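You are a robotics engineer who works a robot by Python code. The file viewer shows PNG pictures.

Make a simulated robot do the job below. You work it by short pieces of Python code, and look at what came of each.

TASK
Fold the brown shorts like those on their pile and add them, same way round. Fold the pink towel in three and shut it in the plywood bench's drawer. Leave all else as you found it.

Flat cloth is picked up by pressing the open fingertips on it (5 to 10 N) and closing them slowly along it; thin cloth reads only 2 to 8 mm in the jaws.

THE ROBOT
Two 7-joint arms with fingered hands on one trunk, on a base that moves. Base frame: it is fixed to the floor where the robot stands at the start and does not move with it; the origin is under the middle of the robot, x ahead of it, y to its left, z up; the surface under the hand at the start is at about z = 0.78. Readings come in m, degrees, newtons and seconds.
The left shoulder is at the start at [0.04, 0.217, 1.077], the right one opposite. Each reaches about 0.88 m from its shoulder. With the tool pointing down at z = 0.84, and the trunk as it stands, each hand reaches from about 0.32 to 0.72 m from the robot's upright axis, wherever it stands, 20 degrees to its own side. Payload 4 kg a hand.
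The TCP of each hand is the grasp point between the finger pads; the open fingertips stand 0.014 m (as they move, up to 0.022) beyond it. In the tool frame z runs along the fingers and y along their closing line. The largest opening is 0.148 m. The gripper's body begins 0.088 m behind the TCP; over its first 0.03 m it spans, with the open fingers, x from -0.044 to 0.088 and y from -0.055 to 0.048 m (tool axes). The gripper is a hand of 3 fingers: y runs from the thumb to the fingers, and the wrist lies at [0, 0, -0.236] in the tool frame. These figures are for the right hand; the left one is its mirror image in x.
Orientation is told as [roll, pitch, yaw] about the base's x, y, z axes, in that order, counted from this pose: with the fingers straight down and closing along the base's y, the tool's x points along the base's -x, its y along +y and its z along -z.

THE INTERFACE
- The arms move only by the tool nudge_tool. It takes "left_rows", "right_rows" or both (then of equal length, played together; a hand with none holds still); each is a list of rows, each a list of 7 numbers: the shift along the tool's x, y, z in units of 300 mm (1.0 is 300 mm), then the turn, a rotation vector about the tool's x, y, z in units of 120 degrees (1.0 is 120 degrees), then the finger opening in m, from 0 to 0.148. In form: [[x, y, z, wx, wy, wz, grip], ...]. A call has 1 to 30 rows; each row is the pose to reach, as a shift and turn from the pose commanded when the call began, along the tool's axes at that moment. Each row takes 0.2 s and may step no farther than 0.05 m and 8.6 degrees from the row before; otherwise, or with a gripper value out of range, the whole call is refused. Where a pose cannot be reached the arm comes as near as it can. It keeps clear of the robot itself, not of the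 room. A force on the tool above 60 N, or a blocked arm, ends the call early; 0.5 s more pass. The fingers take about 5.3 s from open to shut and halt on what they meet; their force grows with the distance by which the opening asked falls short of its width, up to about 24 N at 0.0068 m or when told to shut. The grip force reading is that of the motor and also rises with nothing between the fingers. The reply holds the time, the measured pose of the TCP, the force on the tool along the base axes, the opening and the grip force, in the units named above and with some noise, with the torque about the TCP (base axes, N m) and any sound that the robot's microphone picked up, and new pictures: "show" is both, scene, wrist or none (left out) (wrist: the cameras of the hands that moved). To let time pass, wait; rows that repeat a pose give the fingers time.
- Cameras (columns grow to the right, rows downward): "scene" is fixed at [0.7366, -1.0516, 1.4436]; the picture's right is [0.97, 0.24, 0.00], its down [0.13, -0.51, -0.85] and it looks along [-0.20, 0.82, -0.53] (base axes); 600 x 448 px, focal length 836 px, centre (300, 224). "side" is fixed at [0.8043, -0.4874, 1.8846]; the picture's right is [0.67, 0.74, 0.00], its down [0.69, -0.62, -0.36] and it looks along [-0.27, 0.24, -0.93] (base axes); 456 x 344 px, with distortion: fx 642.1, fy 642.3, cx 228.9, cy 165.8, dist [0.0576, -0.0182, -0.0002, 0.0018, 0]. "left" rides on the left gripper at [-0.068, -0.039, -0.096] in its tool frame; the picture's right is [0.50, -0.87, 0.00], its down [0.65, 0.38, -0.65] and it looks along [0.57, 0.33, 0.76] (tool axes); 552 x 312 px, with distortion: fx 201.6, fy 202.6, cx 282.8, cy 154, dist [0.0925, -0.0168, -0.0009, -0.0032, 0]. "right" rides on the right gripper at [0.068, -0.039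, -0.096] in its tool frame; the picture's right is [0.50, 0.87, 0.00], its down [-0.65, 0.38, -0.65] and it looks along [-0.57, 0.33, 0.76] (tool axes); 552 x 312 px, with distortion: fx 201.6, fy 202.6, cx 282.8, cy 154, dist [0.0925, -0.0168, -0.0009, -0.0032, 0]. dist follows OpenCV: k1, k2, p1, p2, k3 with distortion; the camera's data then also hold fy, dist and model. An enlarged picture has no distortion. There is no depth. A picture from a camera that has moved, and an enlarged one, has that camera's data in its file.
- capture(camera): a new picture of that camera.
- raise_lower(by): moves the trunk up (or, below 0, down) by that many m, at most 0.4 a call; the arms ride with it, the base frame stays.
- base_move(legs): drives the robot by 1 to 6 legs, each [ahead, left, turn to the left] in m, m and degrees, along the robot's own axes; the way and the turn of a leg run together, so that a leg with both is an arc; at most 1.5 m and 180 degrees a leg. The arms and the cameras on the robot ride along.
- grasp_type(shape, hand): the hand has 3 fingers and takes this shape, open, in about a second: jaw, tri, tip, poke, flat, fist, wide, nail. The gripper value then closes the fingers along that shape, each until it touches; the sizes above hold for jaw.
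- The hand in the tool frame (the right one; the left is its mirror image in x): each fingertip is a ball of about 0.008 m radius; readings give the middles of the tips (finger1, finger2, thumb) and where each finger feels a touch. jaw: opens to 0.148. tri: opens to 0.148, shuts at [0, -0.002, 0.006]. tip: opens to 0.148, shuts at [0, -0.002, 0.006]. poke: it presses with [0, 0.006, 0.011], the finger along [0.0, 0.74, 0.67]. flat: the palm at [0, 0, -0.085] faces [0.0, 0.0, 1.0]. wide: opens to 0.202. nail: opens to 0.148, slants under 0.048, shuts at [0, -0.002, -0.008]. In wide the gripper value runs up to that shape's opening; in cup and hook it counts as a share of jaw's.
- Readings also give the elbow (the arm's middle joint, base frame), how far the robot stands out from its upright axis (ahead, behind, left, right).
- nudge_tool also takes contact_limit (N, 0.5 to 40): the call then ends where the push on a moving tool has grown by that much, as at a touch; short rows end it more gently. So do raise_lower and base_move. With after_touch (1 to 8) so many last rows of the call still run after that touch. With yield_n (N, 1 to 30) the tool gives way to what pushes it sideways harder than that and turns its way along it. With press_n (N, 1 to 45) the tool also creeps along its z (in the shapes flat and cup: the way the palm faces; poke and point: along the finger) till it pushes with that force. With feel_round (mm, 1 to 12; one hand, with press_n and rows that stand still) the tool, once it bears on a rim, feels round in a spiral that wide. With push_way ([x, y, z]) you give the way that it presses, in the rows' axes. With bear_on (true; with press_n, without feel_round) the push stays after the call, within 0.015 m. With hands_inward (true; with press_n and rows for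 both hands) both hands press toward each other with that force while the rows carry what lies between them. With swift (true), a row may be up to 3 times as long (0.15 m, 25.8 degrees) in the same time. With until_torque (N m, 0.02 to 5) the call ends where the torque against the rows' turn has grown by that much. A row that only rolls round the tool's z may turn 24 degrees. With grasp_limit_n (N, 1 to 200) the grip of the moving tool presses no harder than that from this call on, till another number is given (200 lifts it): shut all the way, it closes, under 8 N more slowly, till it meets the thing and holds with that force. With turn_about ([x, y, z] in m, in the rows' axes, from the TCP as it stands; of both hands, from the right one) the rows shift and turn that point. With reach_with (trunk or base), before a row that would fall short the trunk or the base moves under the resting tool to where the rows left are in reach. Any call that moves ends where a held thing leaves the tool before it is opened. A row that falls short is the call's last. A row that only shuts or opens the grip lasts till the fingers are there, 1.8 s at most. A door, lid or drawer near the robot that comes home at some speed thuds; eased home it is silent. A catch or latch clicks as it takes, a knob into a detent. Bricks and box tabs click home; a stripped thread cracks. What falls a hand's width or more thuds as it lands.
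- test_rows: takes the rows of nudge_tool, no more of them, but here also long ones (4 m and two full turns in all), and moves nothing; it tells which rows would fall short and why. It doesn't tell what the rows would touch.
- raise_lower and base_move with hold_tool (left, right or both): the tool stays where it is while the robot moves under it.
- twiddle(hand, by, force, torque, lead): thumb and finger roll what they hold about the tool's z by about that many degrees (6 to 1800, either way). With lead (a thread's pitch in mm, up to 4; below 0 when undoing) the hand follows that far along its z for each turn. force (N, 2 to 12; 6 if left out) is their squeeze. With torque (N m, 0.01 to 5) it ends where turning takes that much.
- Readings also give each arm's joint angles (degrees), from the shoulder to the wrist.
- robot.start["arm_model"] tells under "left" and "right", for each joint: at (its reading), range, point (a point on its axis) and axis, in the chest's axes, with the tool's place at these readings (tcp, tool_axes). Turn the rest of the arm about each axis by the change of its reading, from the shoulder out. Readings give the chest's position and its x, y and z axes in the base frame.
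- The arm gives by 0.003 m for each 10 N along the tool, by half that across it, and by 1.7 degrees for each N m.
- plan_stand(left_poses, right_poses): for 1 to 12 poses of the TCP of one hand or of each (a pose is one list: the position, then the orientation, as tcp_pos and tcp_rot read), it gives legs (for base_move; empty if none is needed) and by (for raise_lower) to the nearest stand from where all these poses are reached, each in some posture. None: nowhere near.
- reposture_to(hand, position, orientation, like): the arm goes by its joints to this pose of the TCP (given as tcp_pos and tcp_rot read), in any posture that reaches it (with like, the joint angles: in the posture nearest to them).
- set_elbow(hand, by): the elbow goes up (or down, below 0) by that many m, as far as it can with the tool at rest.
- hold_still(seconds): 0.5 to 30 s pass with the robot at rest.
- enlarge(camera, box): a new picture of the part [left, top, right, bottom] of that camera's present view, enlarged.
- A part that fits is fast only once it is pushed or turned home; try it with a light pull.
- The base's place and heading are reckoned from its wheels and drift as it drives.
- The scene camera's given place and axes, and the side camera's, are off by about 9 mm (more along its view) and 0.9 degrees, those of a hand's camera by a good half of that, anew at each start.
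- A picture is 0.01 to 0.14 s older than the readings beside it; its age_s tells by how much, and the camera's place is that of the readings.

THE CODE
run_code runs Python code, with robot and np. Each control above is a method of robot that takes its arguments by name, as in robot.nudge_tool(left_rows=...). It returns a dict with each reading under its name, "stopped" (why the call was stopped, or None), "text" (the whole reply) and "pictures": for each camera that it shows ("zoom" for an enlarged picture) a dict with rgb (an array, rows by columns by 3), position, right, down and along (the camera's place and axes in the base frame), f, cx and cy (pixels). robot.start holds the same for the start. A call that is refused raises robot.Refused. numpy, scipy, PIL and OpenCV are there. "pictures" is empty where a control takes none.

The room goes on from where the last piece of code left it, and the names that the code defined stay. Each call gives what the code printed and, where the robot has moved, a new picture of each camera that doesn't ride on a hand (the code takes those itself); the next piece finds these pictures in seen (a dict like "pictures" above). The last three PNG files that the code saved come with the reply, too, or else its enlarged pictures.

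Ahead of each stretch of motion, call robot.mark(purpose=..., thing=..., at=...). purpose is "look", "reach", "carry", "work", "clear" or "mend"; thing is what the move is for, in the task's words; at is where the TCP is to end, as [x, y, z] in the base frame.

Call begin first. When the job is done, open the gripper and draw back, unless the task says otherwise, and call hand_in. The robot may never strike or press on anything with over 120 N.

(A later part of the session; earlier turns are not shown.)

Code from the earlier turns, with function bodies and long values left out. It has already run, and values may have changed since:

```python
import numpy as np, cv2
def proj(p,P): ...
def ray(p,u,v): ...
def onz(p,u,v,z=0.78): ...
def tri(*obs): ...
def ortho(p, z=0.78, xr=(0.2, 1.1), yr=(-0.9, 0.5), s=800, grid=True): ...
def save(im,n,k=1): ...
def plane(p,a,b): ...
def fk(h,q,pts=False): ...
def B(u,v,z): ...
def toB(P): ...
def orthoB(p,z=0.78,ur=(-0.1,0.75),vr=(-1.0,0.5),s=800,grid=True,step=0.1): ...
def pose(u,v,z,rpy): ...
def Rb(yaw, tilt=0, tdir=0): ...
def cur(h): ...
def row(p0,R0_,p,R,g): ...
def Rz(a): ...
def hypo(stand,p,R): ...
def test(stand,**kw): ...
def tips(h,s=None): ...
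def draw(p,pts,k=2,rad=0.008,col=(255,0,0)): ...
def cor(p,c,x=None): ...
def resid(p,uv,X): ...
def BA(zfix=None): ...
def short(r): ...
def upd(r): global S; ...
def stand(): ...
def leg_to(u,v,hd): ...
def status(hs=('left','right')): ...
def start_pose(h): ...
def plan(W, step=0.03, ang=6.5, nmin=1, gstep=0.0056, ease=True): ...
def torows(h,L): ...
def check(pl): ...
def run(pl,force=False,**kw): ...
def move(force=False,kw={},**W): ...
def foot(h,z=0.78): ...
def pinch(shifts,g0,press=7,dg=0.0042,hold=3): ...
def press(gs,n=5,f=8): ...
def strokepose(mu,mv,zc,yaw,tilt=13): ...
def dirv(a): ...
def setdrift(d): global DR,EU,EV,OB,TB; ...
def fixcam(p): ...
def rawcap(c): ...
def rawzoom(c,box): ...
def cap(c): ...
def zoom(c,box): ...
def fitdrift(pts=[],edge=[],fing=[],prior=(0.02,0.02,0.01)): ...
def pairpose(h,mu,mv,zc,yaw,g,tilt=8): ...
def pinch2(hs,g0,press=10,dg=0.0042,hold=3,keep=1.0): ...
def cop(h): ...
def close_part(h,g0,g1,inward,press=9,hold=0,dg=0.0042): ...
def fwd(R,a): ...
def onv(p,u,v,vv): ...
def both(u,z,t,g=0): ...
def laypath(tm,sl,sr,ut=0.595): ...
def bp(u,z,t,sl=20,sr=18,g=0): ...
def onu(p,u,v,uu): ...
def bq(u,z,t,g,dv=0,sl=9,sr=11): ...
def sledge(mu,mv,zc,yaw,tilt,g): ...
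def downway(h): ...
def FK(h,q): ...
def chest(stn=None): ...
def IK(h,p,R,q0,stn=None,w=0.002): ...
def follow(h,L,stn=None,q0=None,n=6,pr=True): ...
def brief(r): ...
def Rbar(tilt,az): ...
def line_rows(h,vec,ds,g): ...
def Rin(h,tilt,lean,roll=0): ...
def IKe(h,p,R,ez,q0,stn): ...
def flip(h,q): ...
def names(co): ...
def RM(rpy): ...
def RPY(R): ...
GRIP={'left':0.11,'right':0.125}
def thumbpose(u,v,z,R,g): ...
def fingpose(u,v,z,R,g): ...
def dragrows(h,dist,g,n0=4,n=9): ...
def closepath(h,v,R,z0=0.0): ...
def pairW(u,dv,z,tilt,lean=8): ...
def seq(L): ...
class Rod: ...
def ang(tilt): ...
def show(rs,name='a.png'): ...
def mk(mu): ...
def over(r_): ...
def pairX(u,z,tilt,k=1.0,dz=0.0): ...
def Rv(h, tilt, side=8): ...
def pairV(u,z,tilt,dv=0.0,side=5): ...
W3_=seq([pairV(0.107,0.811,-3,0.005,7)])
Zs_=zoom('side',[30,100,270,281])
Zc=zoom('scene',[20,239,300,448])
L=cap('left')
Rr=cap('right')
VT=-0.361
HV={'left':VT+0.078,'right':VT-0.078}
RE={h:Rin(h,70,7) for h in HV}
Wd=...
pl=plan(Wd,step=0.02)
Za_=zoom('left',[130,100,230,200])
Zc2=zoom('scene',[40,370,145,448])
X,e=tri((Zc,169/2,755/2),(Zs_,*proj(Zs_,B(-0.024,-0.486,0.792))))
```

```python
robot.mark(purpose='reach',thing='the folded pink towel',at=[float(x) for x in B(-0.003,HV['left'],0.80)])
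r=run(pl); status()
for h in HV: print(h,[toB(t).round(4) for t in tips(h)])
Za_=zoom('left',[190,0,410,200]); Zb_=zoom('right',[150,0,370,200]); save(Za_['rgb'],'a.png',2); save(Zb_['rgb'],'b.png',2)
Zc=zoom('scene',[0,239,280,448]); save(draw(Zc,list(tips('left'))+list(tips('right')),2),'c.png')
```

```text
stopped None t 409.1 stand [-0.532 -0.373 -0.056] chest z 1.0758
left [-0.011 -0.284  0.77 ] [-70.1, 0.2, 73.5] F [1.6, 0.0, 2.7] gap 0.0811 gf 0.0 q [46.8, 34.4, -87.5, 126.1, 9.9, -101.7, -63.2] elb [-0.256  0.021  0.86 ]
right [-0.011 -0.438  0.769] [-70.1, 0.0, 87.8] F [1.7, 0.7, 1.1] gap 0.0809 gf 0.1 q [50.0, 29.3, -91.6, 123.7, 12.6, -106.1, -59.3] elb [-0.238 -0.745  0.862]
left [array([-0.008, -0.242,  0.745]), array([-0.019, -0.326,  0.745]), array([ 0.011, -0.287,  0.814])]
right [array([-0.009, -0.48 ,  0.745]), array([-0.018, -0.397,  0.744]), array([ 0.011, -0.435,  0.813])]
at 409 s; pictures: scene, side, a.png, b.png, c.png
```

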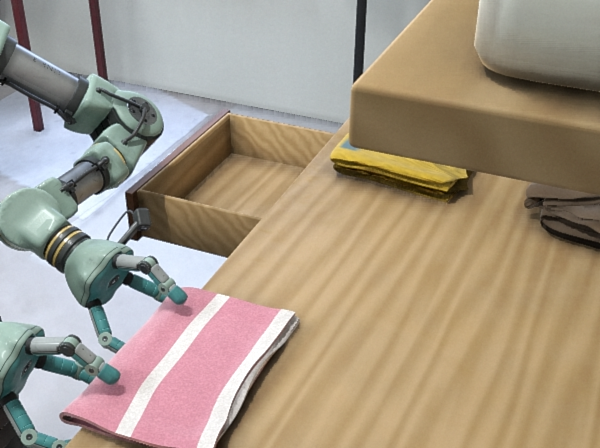

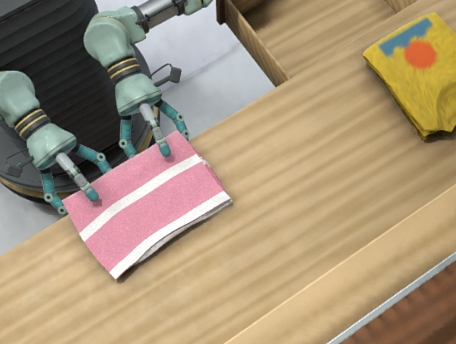

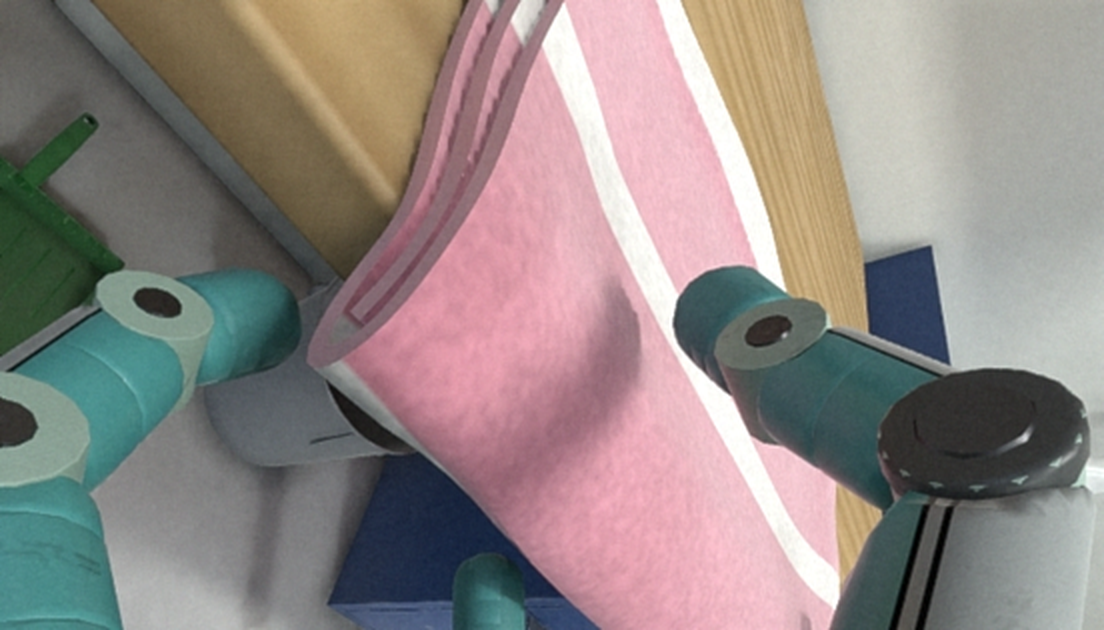

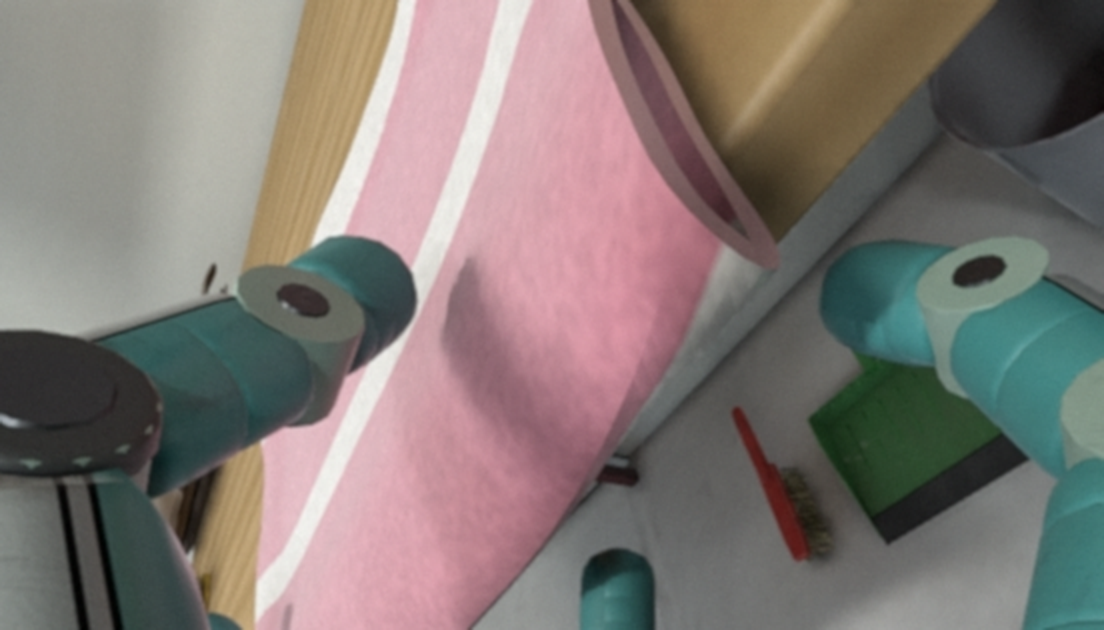

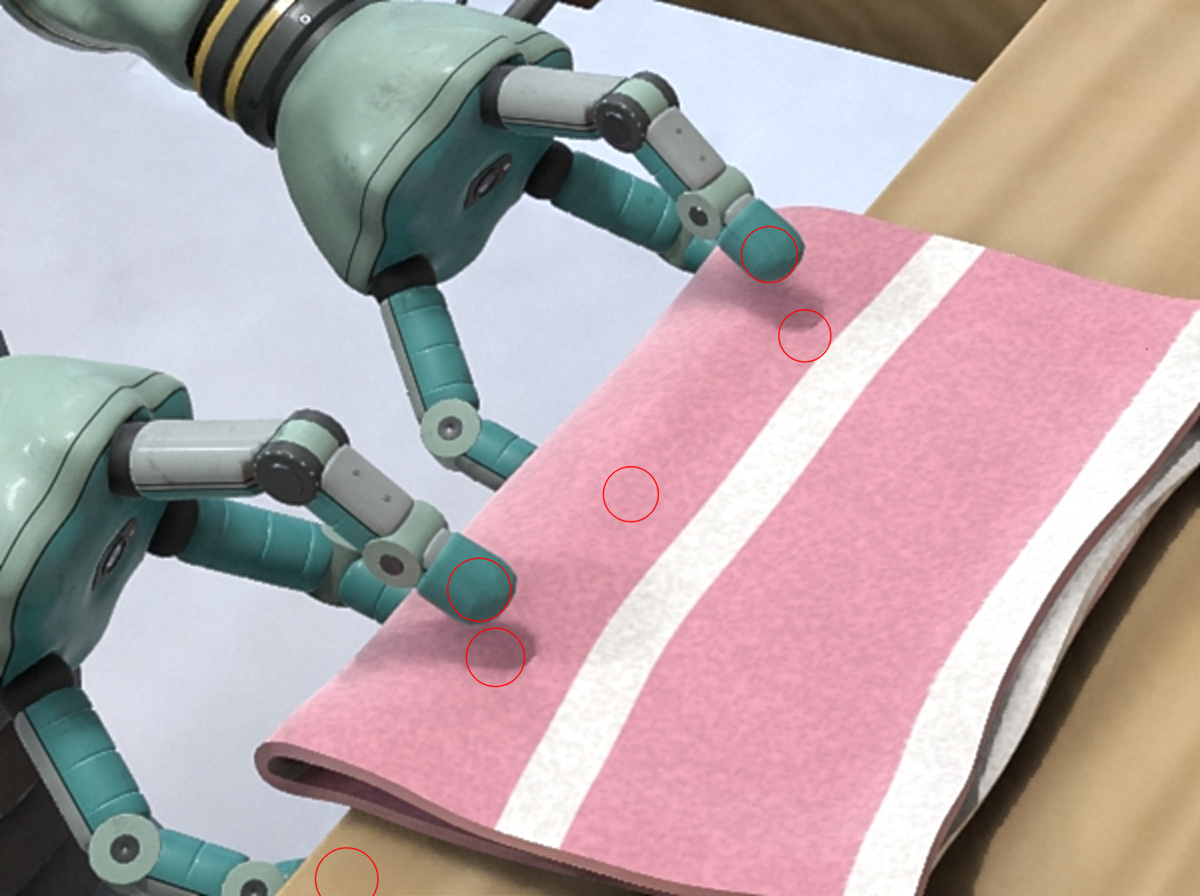

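```python
Wd={h:[fingpose(-0.015,HV[h],0.765,RE[h],0.07),fingpose(-0.011,HV[h],0.782,RE[h],0.057),fingpose(-0.004,HV[h],0.790,RE[h],0.047),fingpose(0.003,HV[h],0.792,RE[h],0.036),fingpose(0.003,HV[h],0.797,RE[h],0.0)] for h in HV}
r=move(**Wd,ease=False,step=0.01,kw=dict(grasp_limit_n=16))
status()
for h in HV: print(h,[toB(t).round(4) for t in tips(h)])
Za_=zoom('left',[170,0,410,240]); Zb_=zoom('right',[150,0,390,240]); save(Za_['rgb'],'a.png',2); save(Zb_['rgb'],'b.png',2)
Zc=zoom('scene',[20,239,300,448]); save(Zc['rgb'],'c.png',2)
```

```text
stopped None t 413.2 stand [-0.532 -0.373 -0.056] chest z 1.0758
left [-0.001 -0.283  0.803] [-70.1, 0.1, 73.5] F [1.8, -1.1, 3.0] gap 0.0181 gf 16.1 q [49.3, 34.5, -83.8, 128.8, 16.0, -104.1, -65.7] elb [-0.245  0.022  0.872]
right [-0.    -0.439  0.802] [-70.1, 0.1, 87.7] F [2.2, 1.3, 1.5] gap 0.0194 gf 15.4 q [52.3, 29.4, -87.6, 126.3, 18.3, -108.1, -62.0] elb [-0.228 -0.746  0.874]
left [array([-0.   , -0.277,  0.798]), array([-0.003, -0.287,  0.798]), array([ 0.007, -0.284,  0.816])]
right [array([ 0.002, -0.448,  0.797]), array([-0.001, -0.429,  0.796]), array([ 0.009, -0.439,  0.815])]
at 413 s; pictures: scene, side, a.png, b.png, c.png
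```

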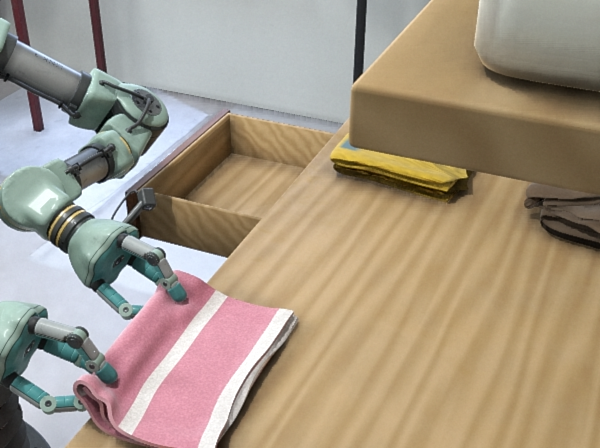

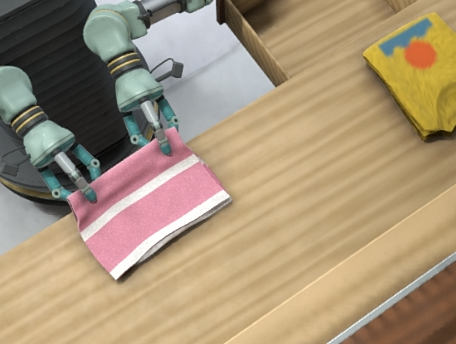

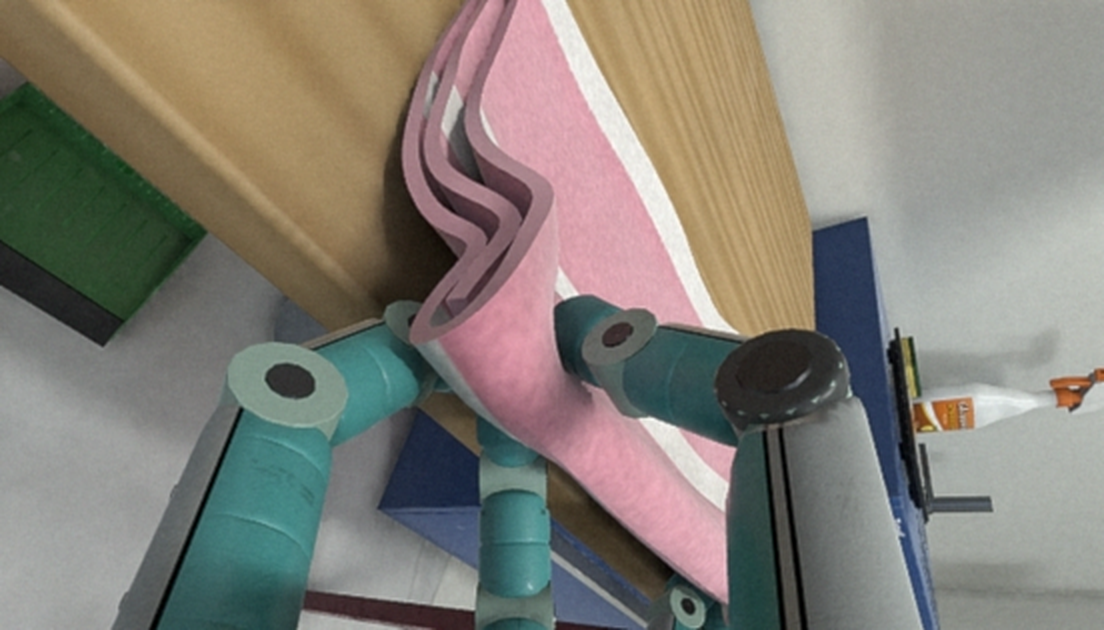

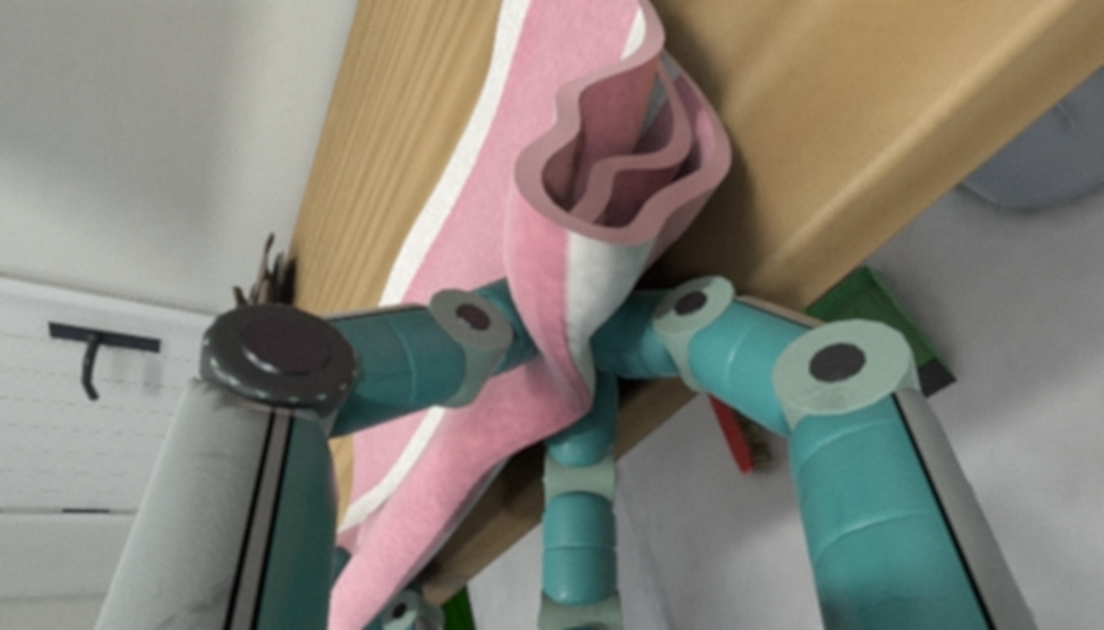

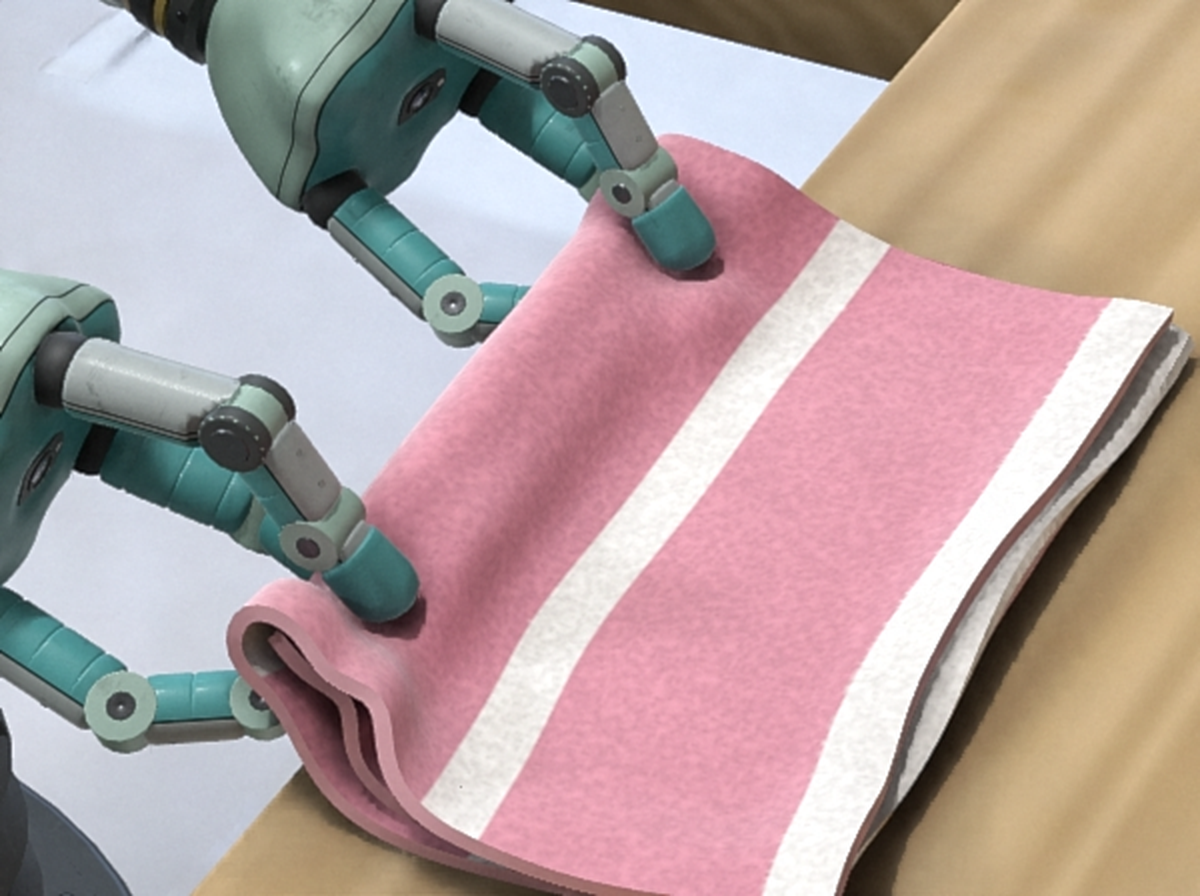

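```python
for h in HV: GRIP[h]=0.0
Wl=seq([pairV(0.02,0.86,58,0,6),pairV(0.025,0.93,42,0,7),pairV(0.005,0.995,28,0,7)])
DS=(-0.60,0.167,0,0); HD={'left':0.167+0.078,'right':0.167-0.078}
lay=[(-0.04,0.90,22),(-0.022,0.83,20),(-0.075,0.795,18),(-0.12,0.752,15),(-0.15,0.695,12),(-0.175,0.70,8),(-0.17,0.85,8)]
r=test(DS,**{h:[(B(u,HD[h],z),Rv(h,t,6)) for u,z,t in lay] for h in HV}); print(brief(r))
o=follow('left',[(B(u,HD['left'],z),Rv('left',t,6)) for u,z,t in lay],DS,q0=[75,30,-62,115,110,-135,-55])
robot.mark(purpose='carry',thing='the folded pink towel',at=[float(x) for x in B(-0.15,HD['left'],0.695)])
r=move(**Wl,step=0.022); status()
Zc=zoom('scene',[0,110,334,359]); save(Zc['rgb'],'a.png',2)
Za_=zoom('left',[100,0,410,240]); Zb_=zoom('right',[150,0,460,240]); save(Za_['rgb'],'b.png',2); save(Zb_['rgb'],'c.png',2)
```

```text
OK
   [-0.04  0.24  0.9 ] q [  73.   23.  -58.  104.  109. -133.  -63.] err 0.000 0.0 elb [-0.22  0.5   0.99]
   [-0.02  0.24  0.83] q [  64.   20.  -55.   98.   96. -128.  -74.] err 0.000 0.0 elb [-0.24  0.49  0.94]
   [-0.07  0.24  0.8 ] q [  59.   24.  -58.  109.   98. -128.  -66.] err 0.000 0.0 elb [-0.25  0.51  0.91]
   [-0.12  0.24  0.75] q [  54.   26.  -61.  114.   96. -128.  -62.] err 0.000 0.0 elb [-0.27  0.52  0.89]
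   [-0.15  0.24  0.7 ] q [  46.   26.  -61.  114.   88. -124.  -66.] err 0.000 0.0 elb [-0.3   0.52  0.85]
   [-0.17  0.24  0.7 ] q [  47.   27.  -63.  117.   95. -126.  -61.] err 0.000 0.0 elb [-0.3   0.52  0.86]
   [-0.17  0.24  0.85] q [  74.   29.  -68.  122.  123. -129.  -46.] err 0.000 0.0 elb [-0.23  0.53  0.99]
stopped None t 416.0 stand [-0.532 -0.373 -0.056] chest z 1.0733
left [ 0.005 -0.283  0.996] [-28.0, 7.3, 80.6] F [1.4, 0.4, 0.3] gap 0.015 gf 15.2 q [88.3, 28.1, -61.5, 112.8, 120.0, -132.9, -52.7] elb [-0.155 -0.011  1.078]
right [ 0.005 -0.439  0.994] [-28.4, -6.8, 80.8] F [1.0, 0.0, -0.6] gap 0.016 gf 16.4 q [88.7, 23.3, -62.9, 111.0, 118.7, -133.7, -50.5] elb [-0.146 -0.714  1.08 ]
at 419 s; pictures: scene, side, a.png, b.png, c.png
```

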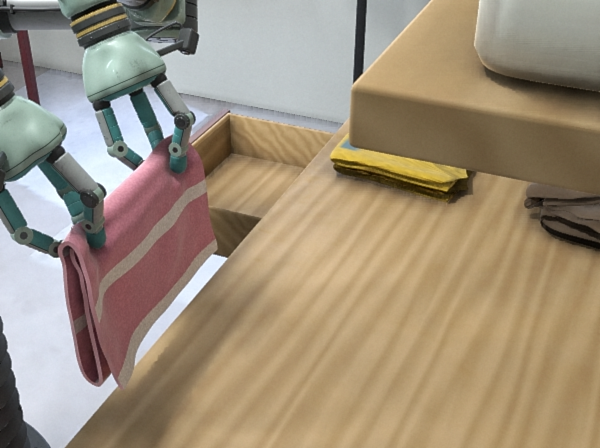

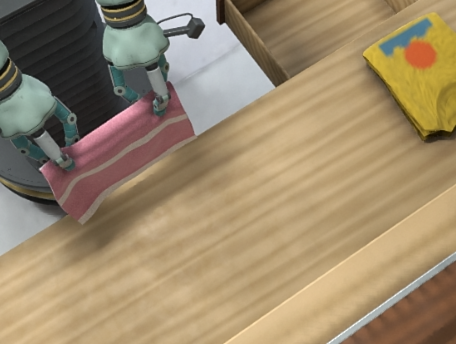

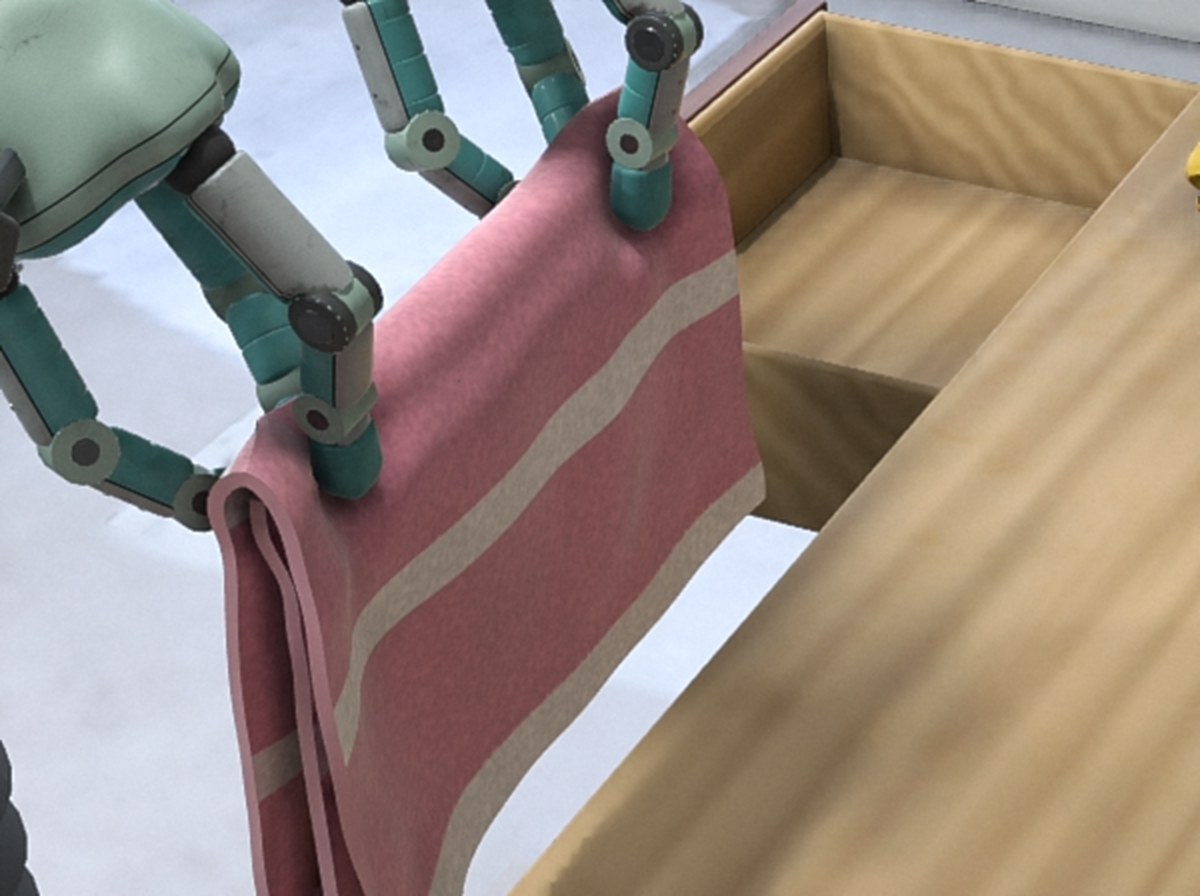

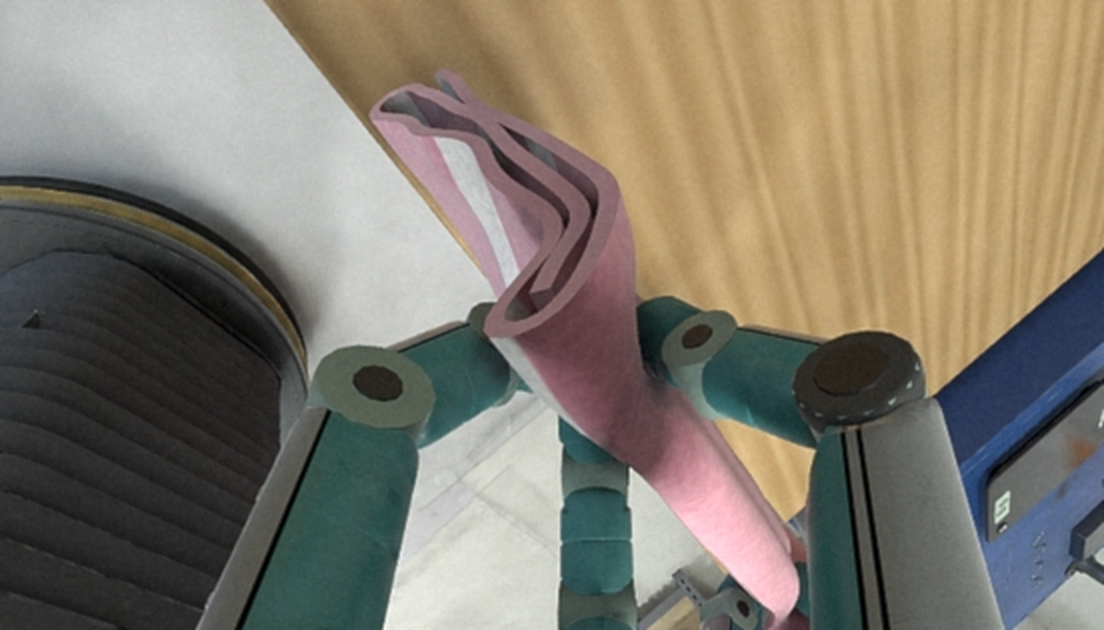

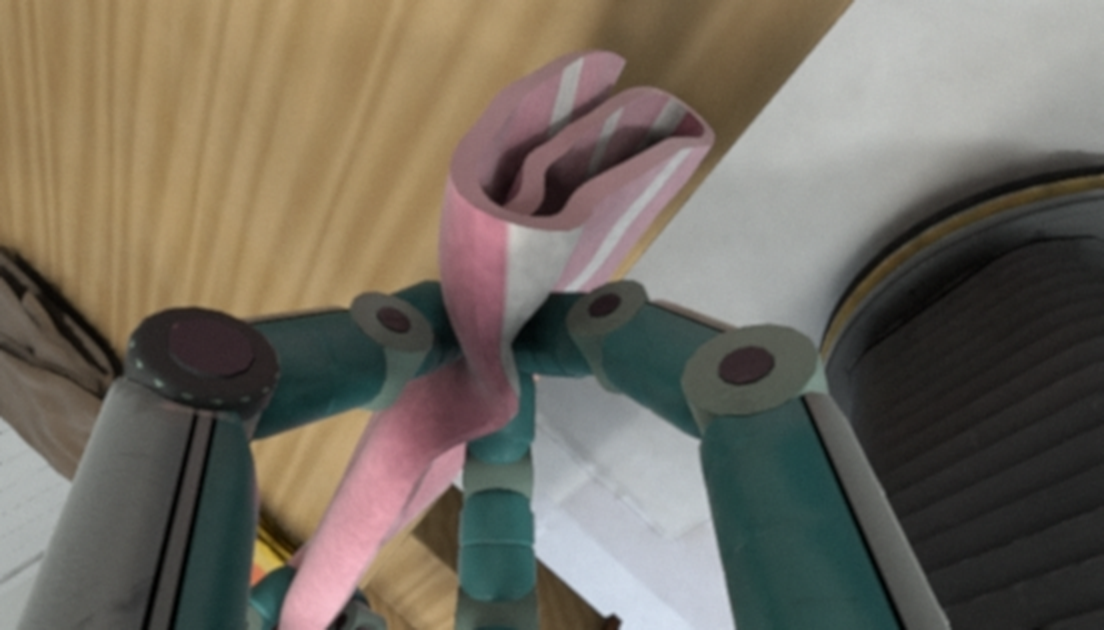

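```python
sc=cap('scene'); sd=cap('side')
for nm,a_,b_ in (('C corner R',(121,389),(83,223)),('C corner L',(216,250),(197,138))):
    X,e=tri((sc,*a_),(sd,*b_)); print(nm,toB(X).round(4),np.round(e,4))
print('fold1 R',onv(sc,98,385,-0.482).round(3))
r=upd(robot.base_move(legs=[leg_to(-0.595,0.167,0)])); CMD={'left':None,'right':None}
status()
Fs=rawzoom('scene',[170,0,400,172]); T6=list(tips('left'))+list(tips('right'))
save(draw(fixcam(Fs),T6,2),'a.png')
L=cap('left'); Rr=cap('right'); save(L['rgb'],'b.png',2); save(Rr['rgb'],'c.png',2)
```

```text
C corner R [ 0.052 -0.473  0.843] [0.001 0.001]
C corner L [ 0.036 -0.234  0.859] [0. 0.]
fold1 R [ 0.03  -0.482  0.848]
stopped None t 423.1 stand [-0.59   0.172 -0.656] chest z 1.0734
left [-0.052  0.26   0.996] [-28.0, 7.3, 80.4] F [1.4, -0.1, 0.9] gap 0.0148 gf 15.9 q [88.3, 28.1, -61.5, 112.8, 120.0, -132.9, -52.7] elb [-0.21   0.532  1.079]
right [-0.053  0.104  0.994] [-28.2, -7.1, 80.5] F [2.0, 0.9, -0.3] gap 0.016 gf 15.9 q [88.6, 23.4, -62.7, 111.0, 118.8, -133.5, -50.6] elb [-0.205 -0.171  1.08 ]
at 424 s; pictures: scene, side, a.png, b.png, c.png
```

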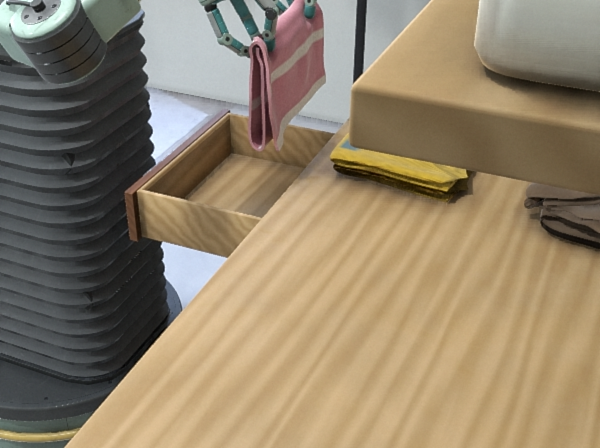

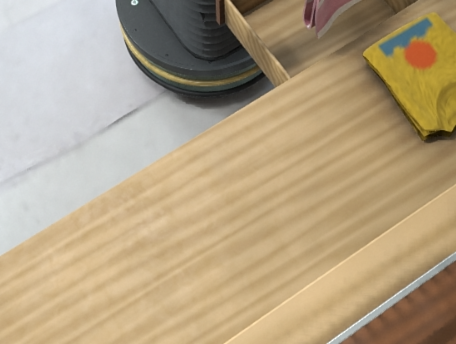

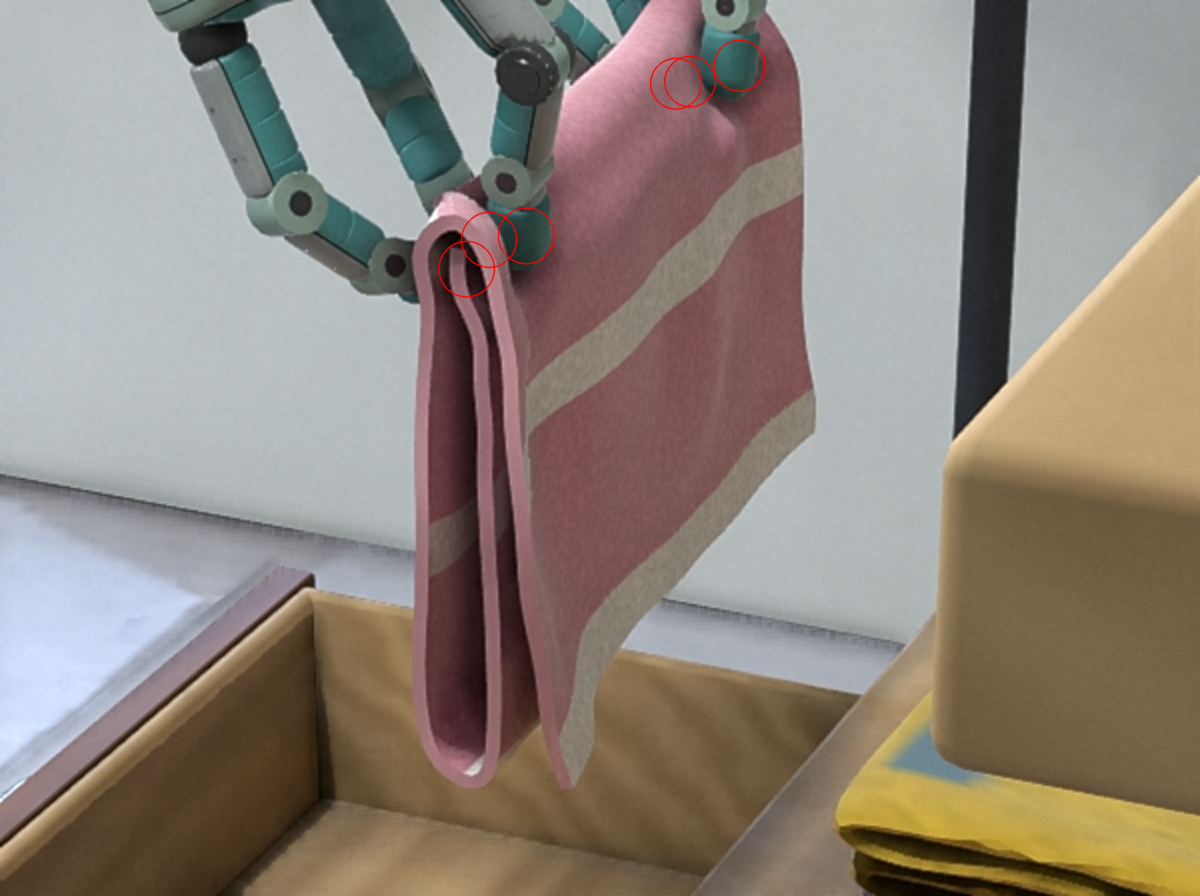

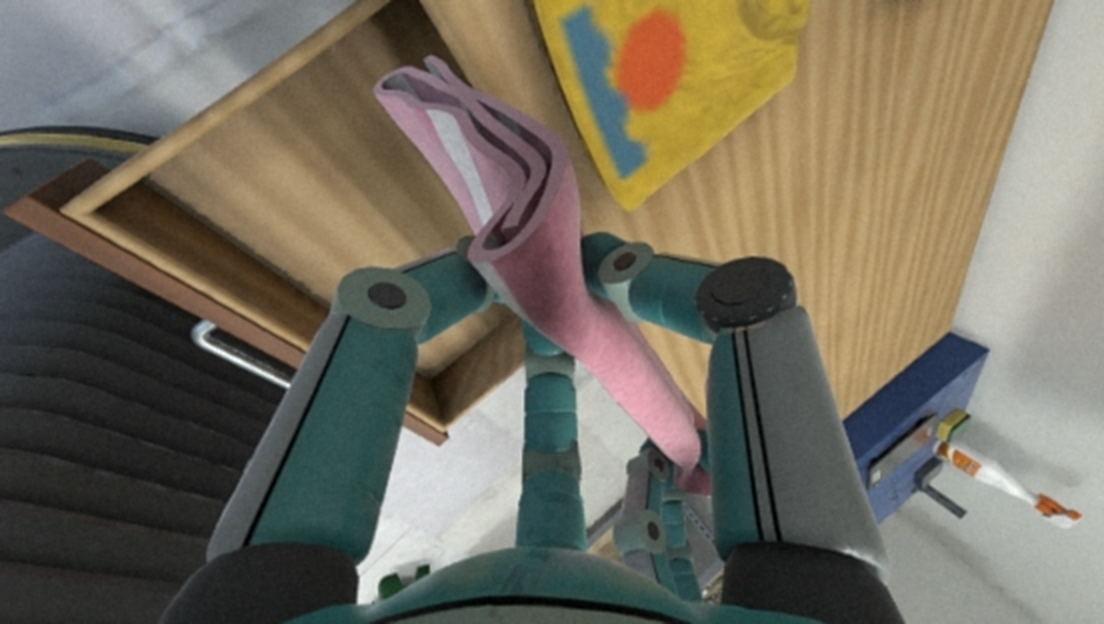

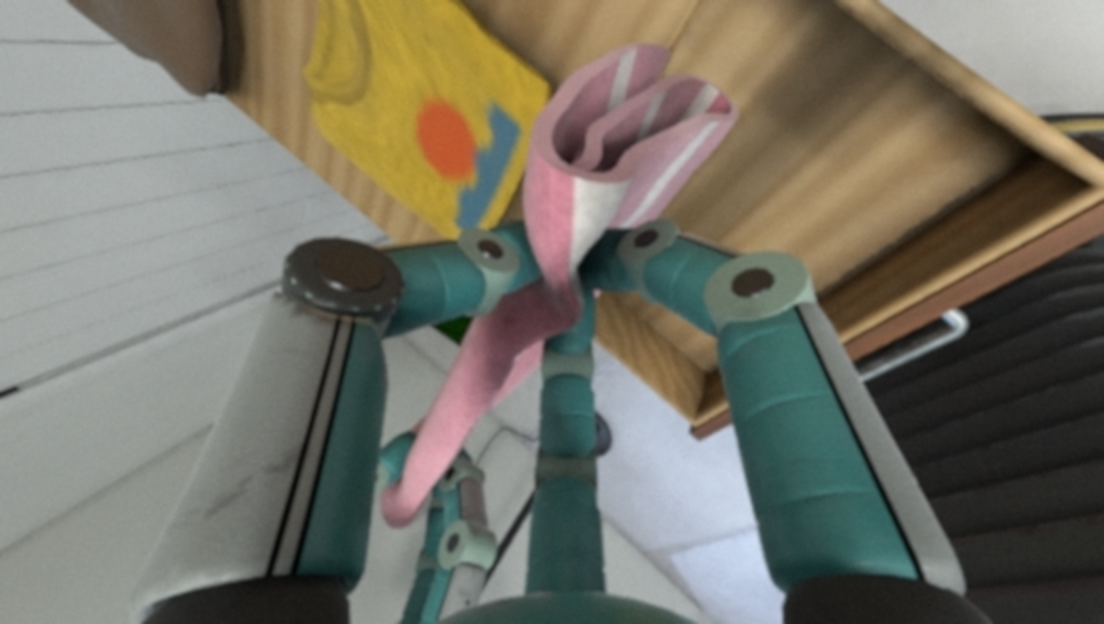

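```python
for nm,p,uv in (('L FL',L,(88,215)),('L FR',L,(443,420)),('R FR',Rr,(1088,187)),('R FL',Rr,(697,415))): print(nm,toB(onz(p,uv[0]/2,uv[1]/2,0.752)).round(4))
for nm,a_,b_ in (('FL',(88,215),(697,415)),('FR',(443,420),(1088,187))):
    X,e=tri((L,a_[0]/2,a_[1]/2),(Rr,b_[0]/2,b_[1]/2)); print(nm,toB(X).round(4),np.round(e,4))
sc=cap('scene'); sd=cap('side')
print('scene FL',toB(onz(fixcam(Fs),310/2,597/2,0.752)).round(4))
X,e=tri((fixcam(Fs),568/2,788/2),(sd,319,38)); print('C corner R',toB(X).round(4),e)
X,e=tri((fixcam(Fs),472/2,785/2),(sd,308,27)); print('fold1 R',toB(X).round(4),e)
save(np.hstack([orthoB(p,0.752,(-0.32,0.1),(-0.05,0.38),1200,step=0.05) for p in (L,Rr)]),'a.png')
```

```text
L FL [-0.219  0.326  0.752]
L FR [-0.216  0.025  0.752]
R FR [-0.224  0.018  0.752]
R FL [-0.219  0.319  0.752]
FL [-0.223  0.326  0.744] [0. 0.]
FR [-0.223  0.017  0.746] [0.004 0.004]
scene FL [-0.232  0.326  0.752]
C corner R [-0.013  0.069  0.841] [np.float64(0.0004766115393373395), np.float64(0.0004766115393373414)]
fold1 R [-0.046  0.068  0.836] [np.float64(0.0013380761336911138), np.float64(0.0013380761336911615)]
at 424 s; pictures: a.png
```

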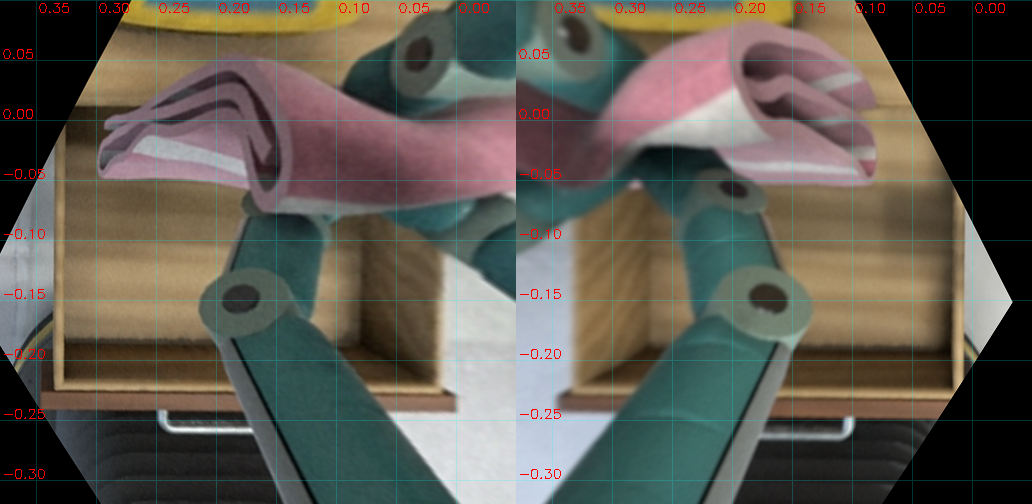

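```python
HV={'left':0.167+0.078,'right':0.167-0.078}
Wl=seq([pairV(-0.055,0.92,26,0,6),pairV(-0.046,0.875,25,0,6),pairV(-0.028,0.834,24,0,6)])
r=move(**Wl,step=0.016); status()
Zc=zoom('scene',[150,60,380,232]); save(Zc['rgb'],'a.png',2)
L=cap('left'); Rr=cap('right'); save(L['rgb'],'b.png',2); save(Rr['rgb'],'c.png',2)
```

```text
stopped None t 426.7 stand [-0.59   0.172 -0.656] chest z 1.0731
left [-0.029  0.245  0.834] [-24.1, 6.1, 80.7] F [0.9, -0.3, 0.8] gap 0.0129 gf 16.4 q [64.7, 23.5, -58.8, 107.7, 95.2, -127.1, -66.3] elb [-0.226  0.505  0.941]
right [-0.028  0.088  0.833] [-24.2, -6.2, 80.6] F [1.5, 1.1, -0.3] gap 0.016 gf 16.3 q [63.8, 22.7, -57.4, 107.2, 94.6, -127.4, -68.3] elb [-0.233 -0.167  0.935]
at 427 s; pictures: scene, side, a.png, b.png, c.png
```

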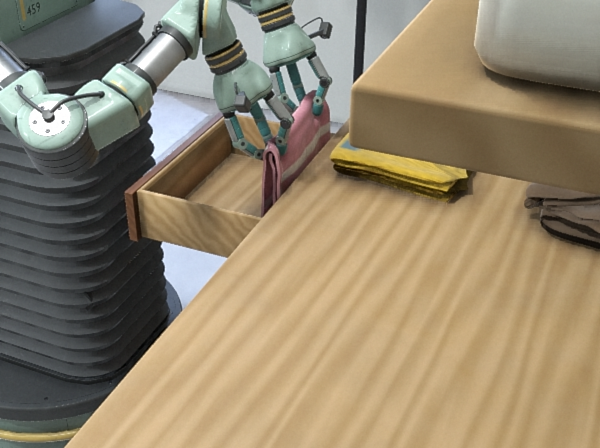

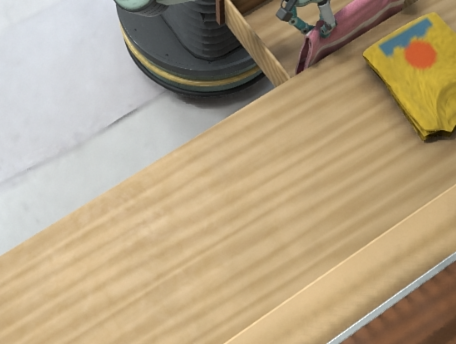

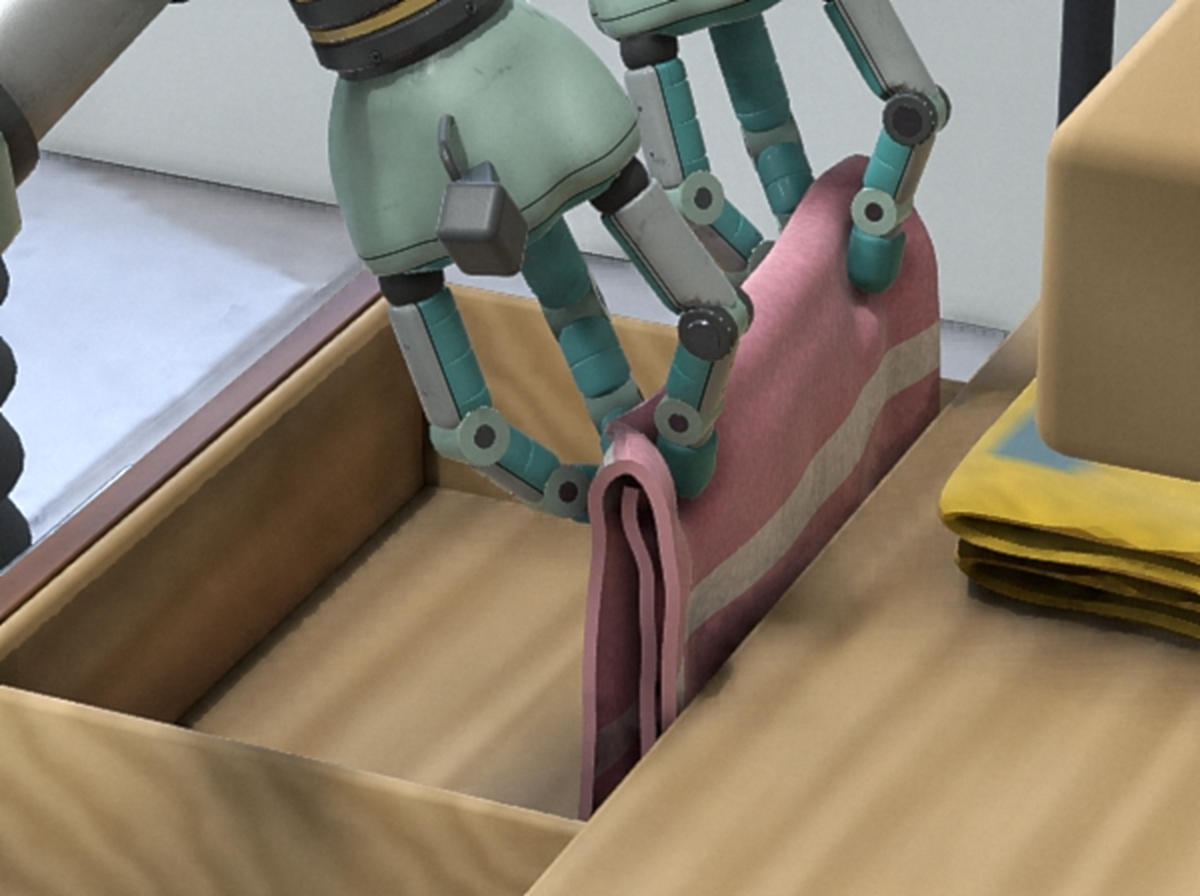

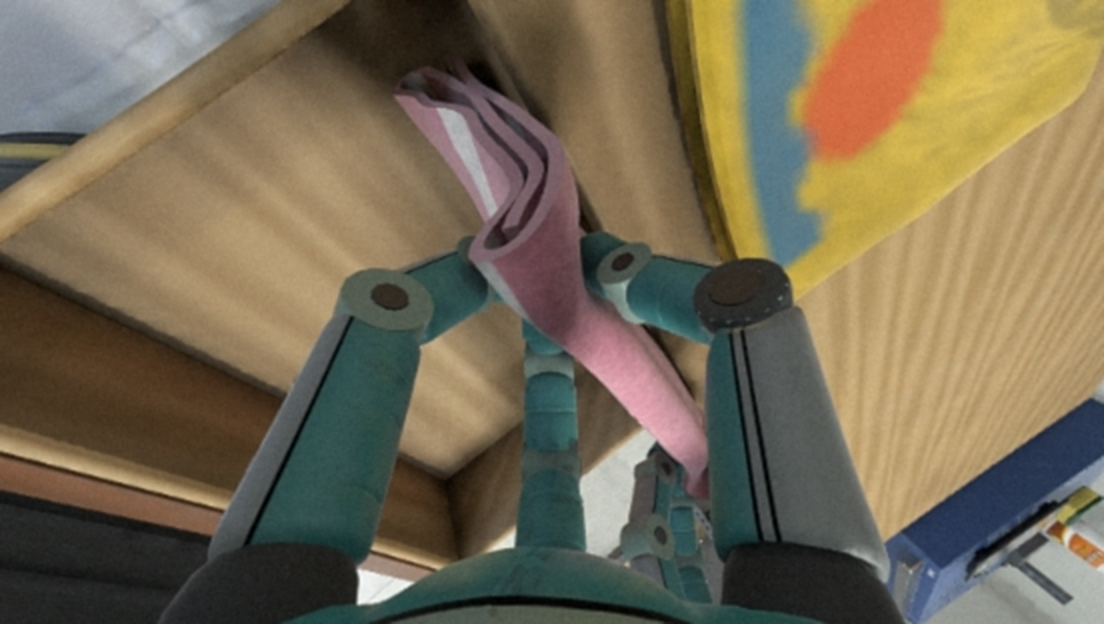

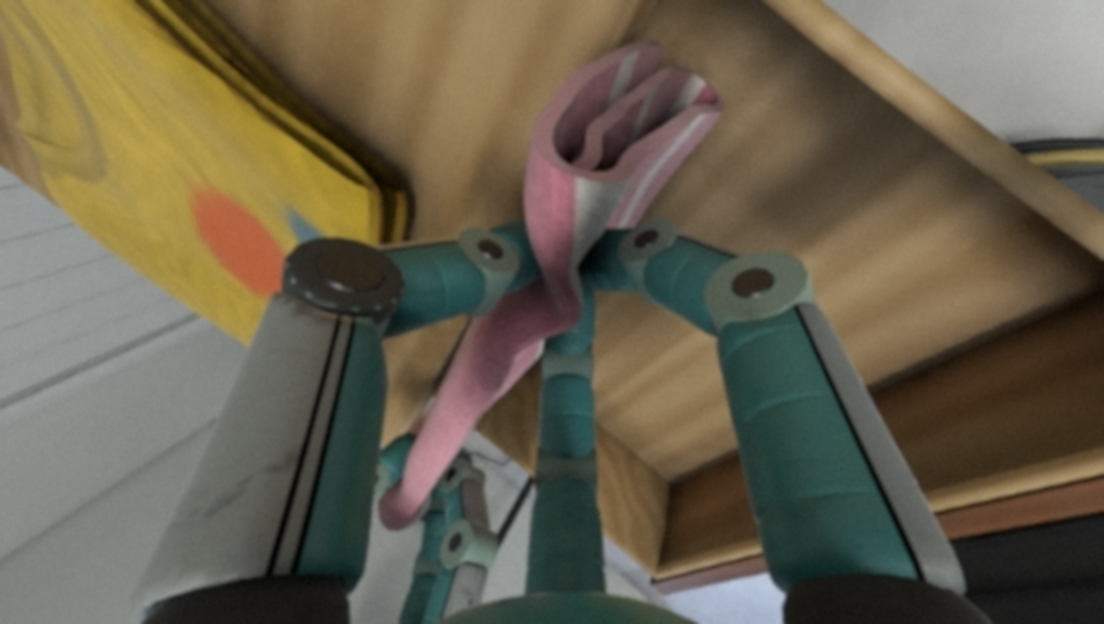

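```python
Wl=seq([pairV(-0.029,0.817,24,0,6),pairV(-0.058,0.798,22,0,6),pairV(-0.102,0.764,18,0,5.5),pairV(-0.138,0.727,13,0,5)])
r=move(**Wl,step=0.012); status()
Zc=zoom('scene',[120,70,350,242]); save(Zc['rgb'],'a.png',2)
L=cap('left'); Rr=cap('right'); save(np.vstack([L['rgb'],Rr['rgb']]),'b.png',2)
Zs_=zoom('side',[210,0,430,120]); save(Zs_['rgb'],'c.png',2.4)
```

```text
stopped None t 430.4 stand [-0.59   0.172 -0.656] chest z 1.0732
left [-0.138  0.244  0.727] [-13.1, 4.9, 80.4] F [0.4, -0.4, 0.4] gap 0.0129 gf 15.7 q [53.7, 26.9, -66.5, 118.2, 95.1, -126.1, -57.6] elb [-0.265  0.525  0.883]
right [-0.138  0.089  0.727] [-13.0, -5.2, 80.5] F [1.5, 0.9, 0.0] gap 0.016 gf 15.9 q [52.9, 26.6, -65.3, 117.8, 95.0, -126.5, -59.2] elb [-0.274 -0.188  0.879]
at 430 s; pictures: scene, side, a.png, b.png, c.png
```

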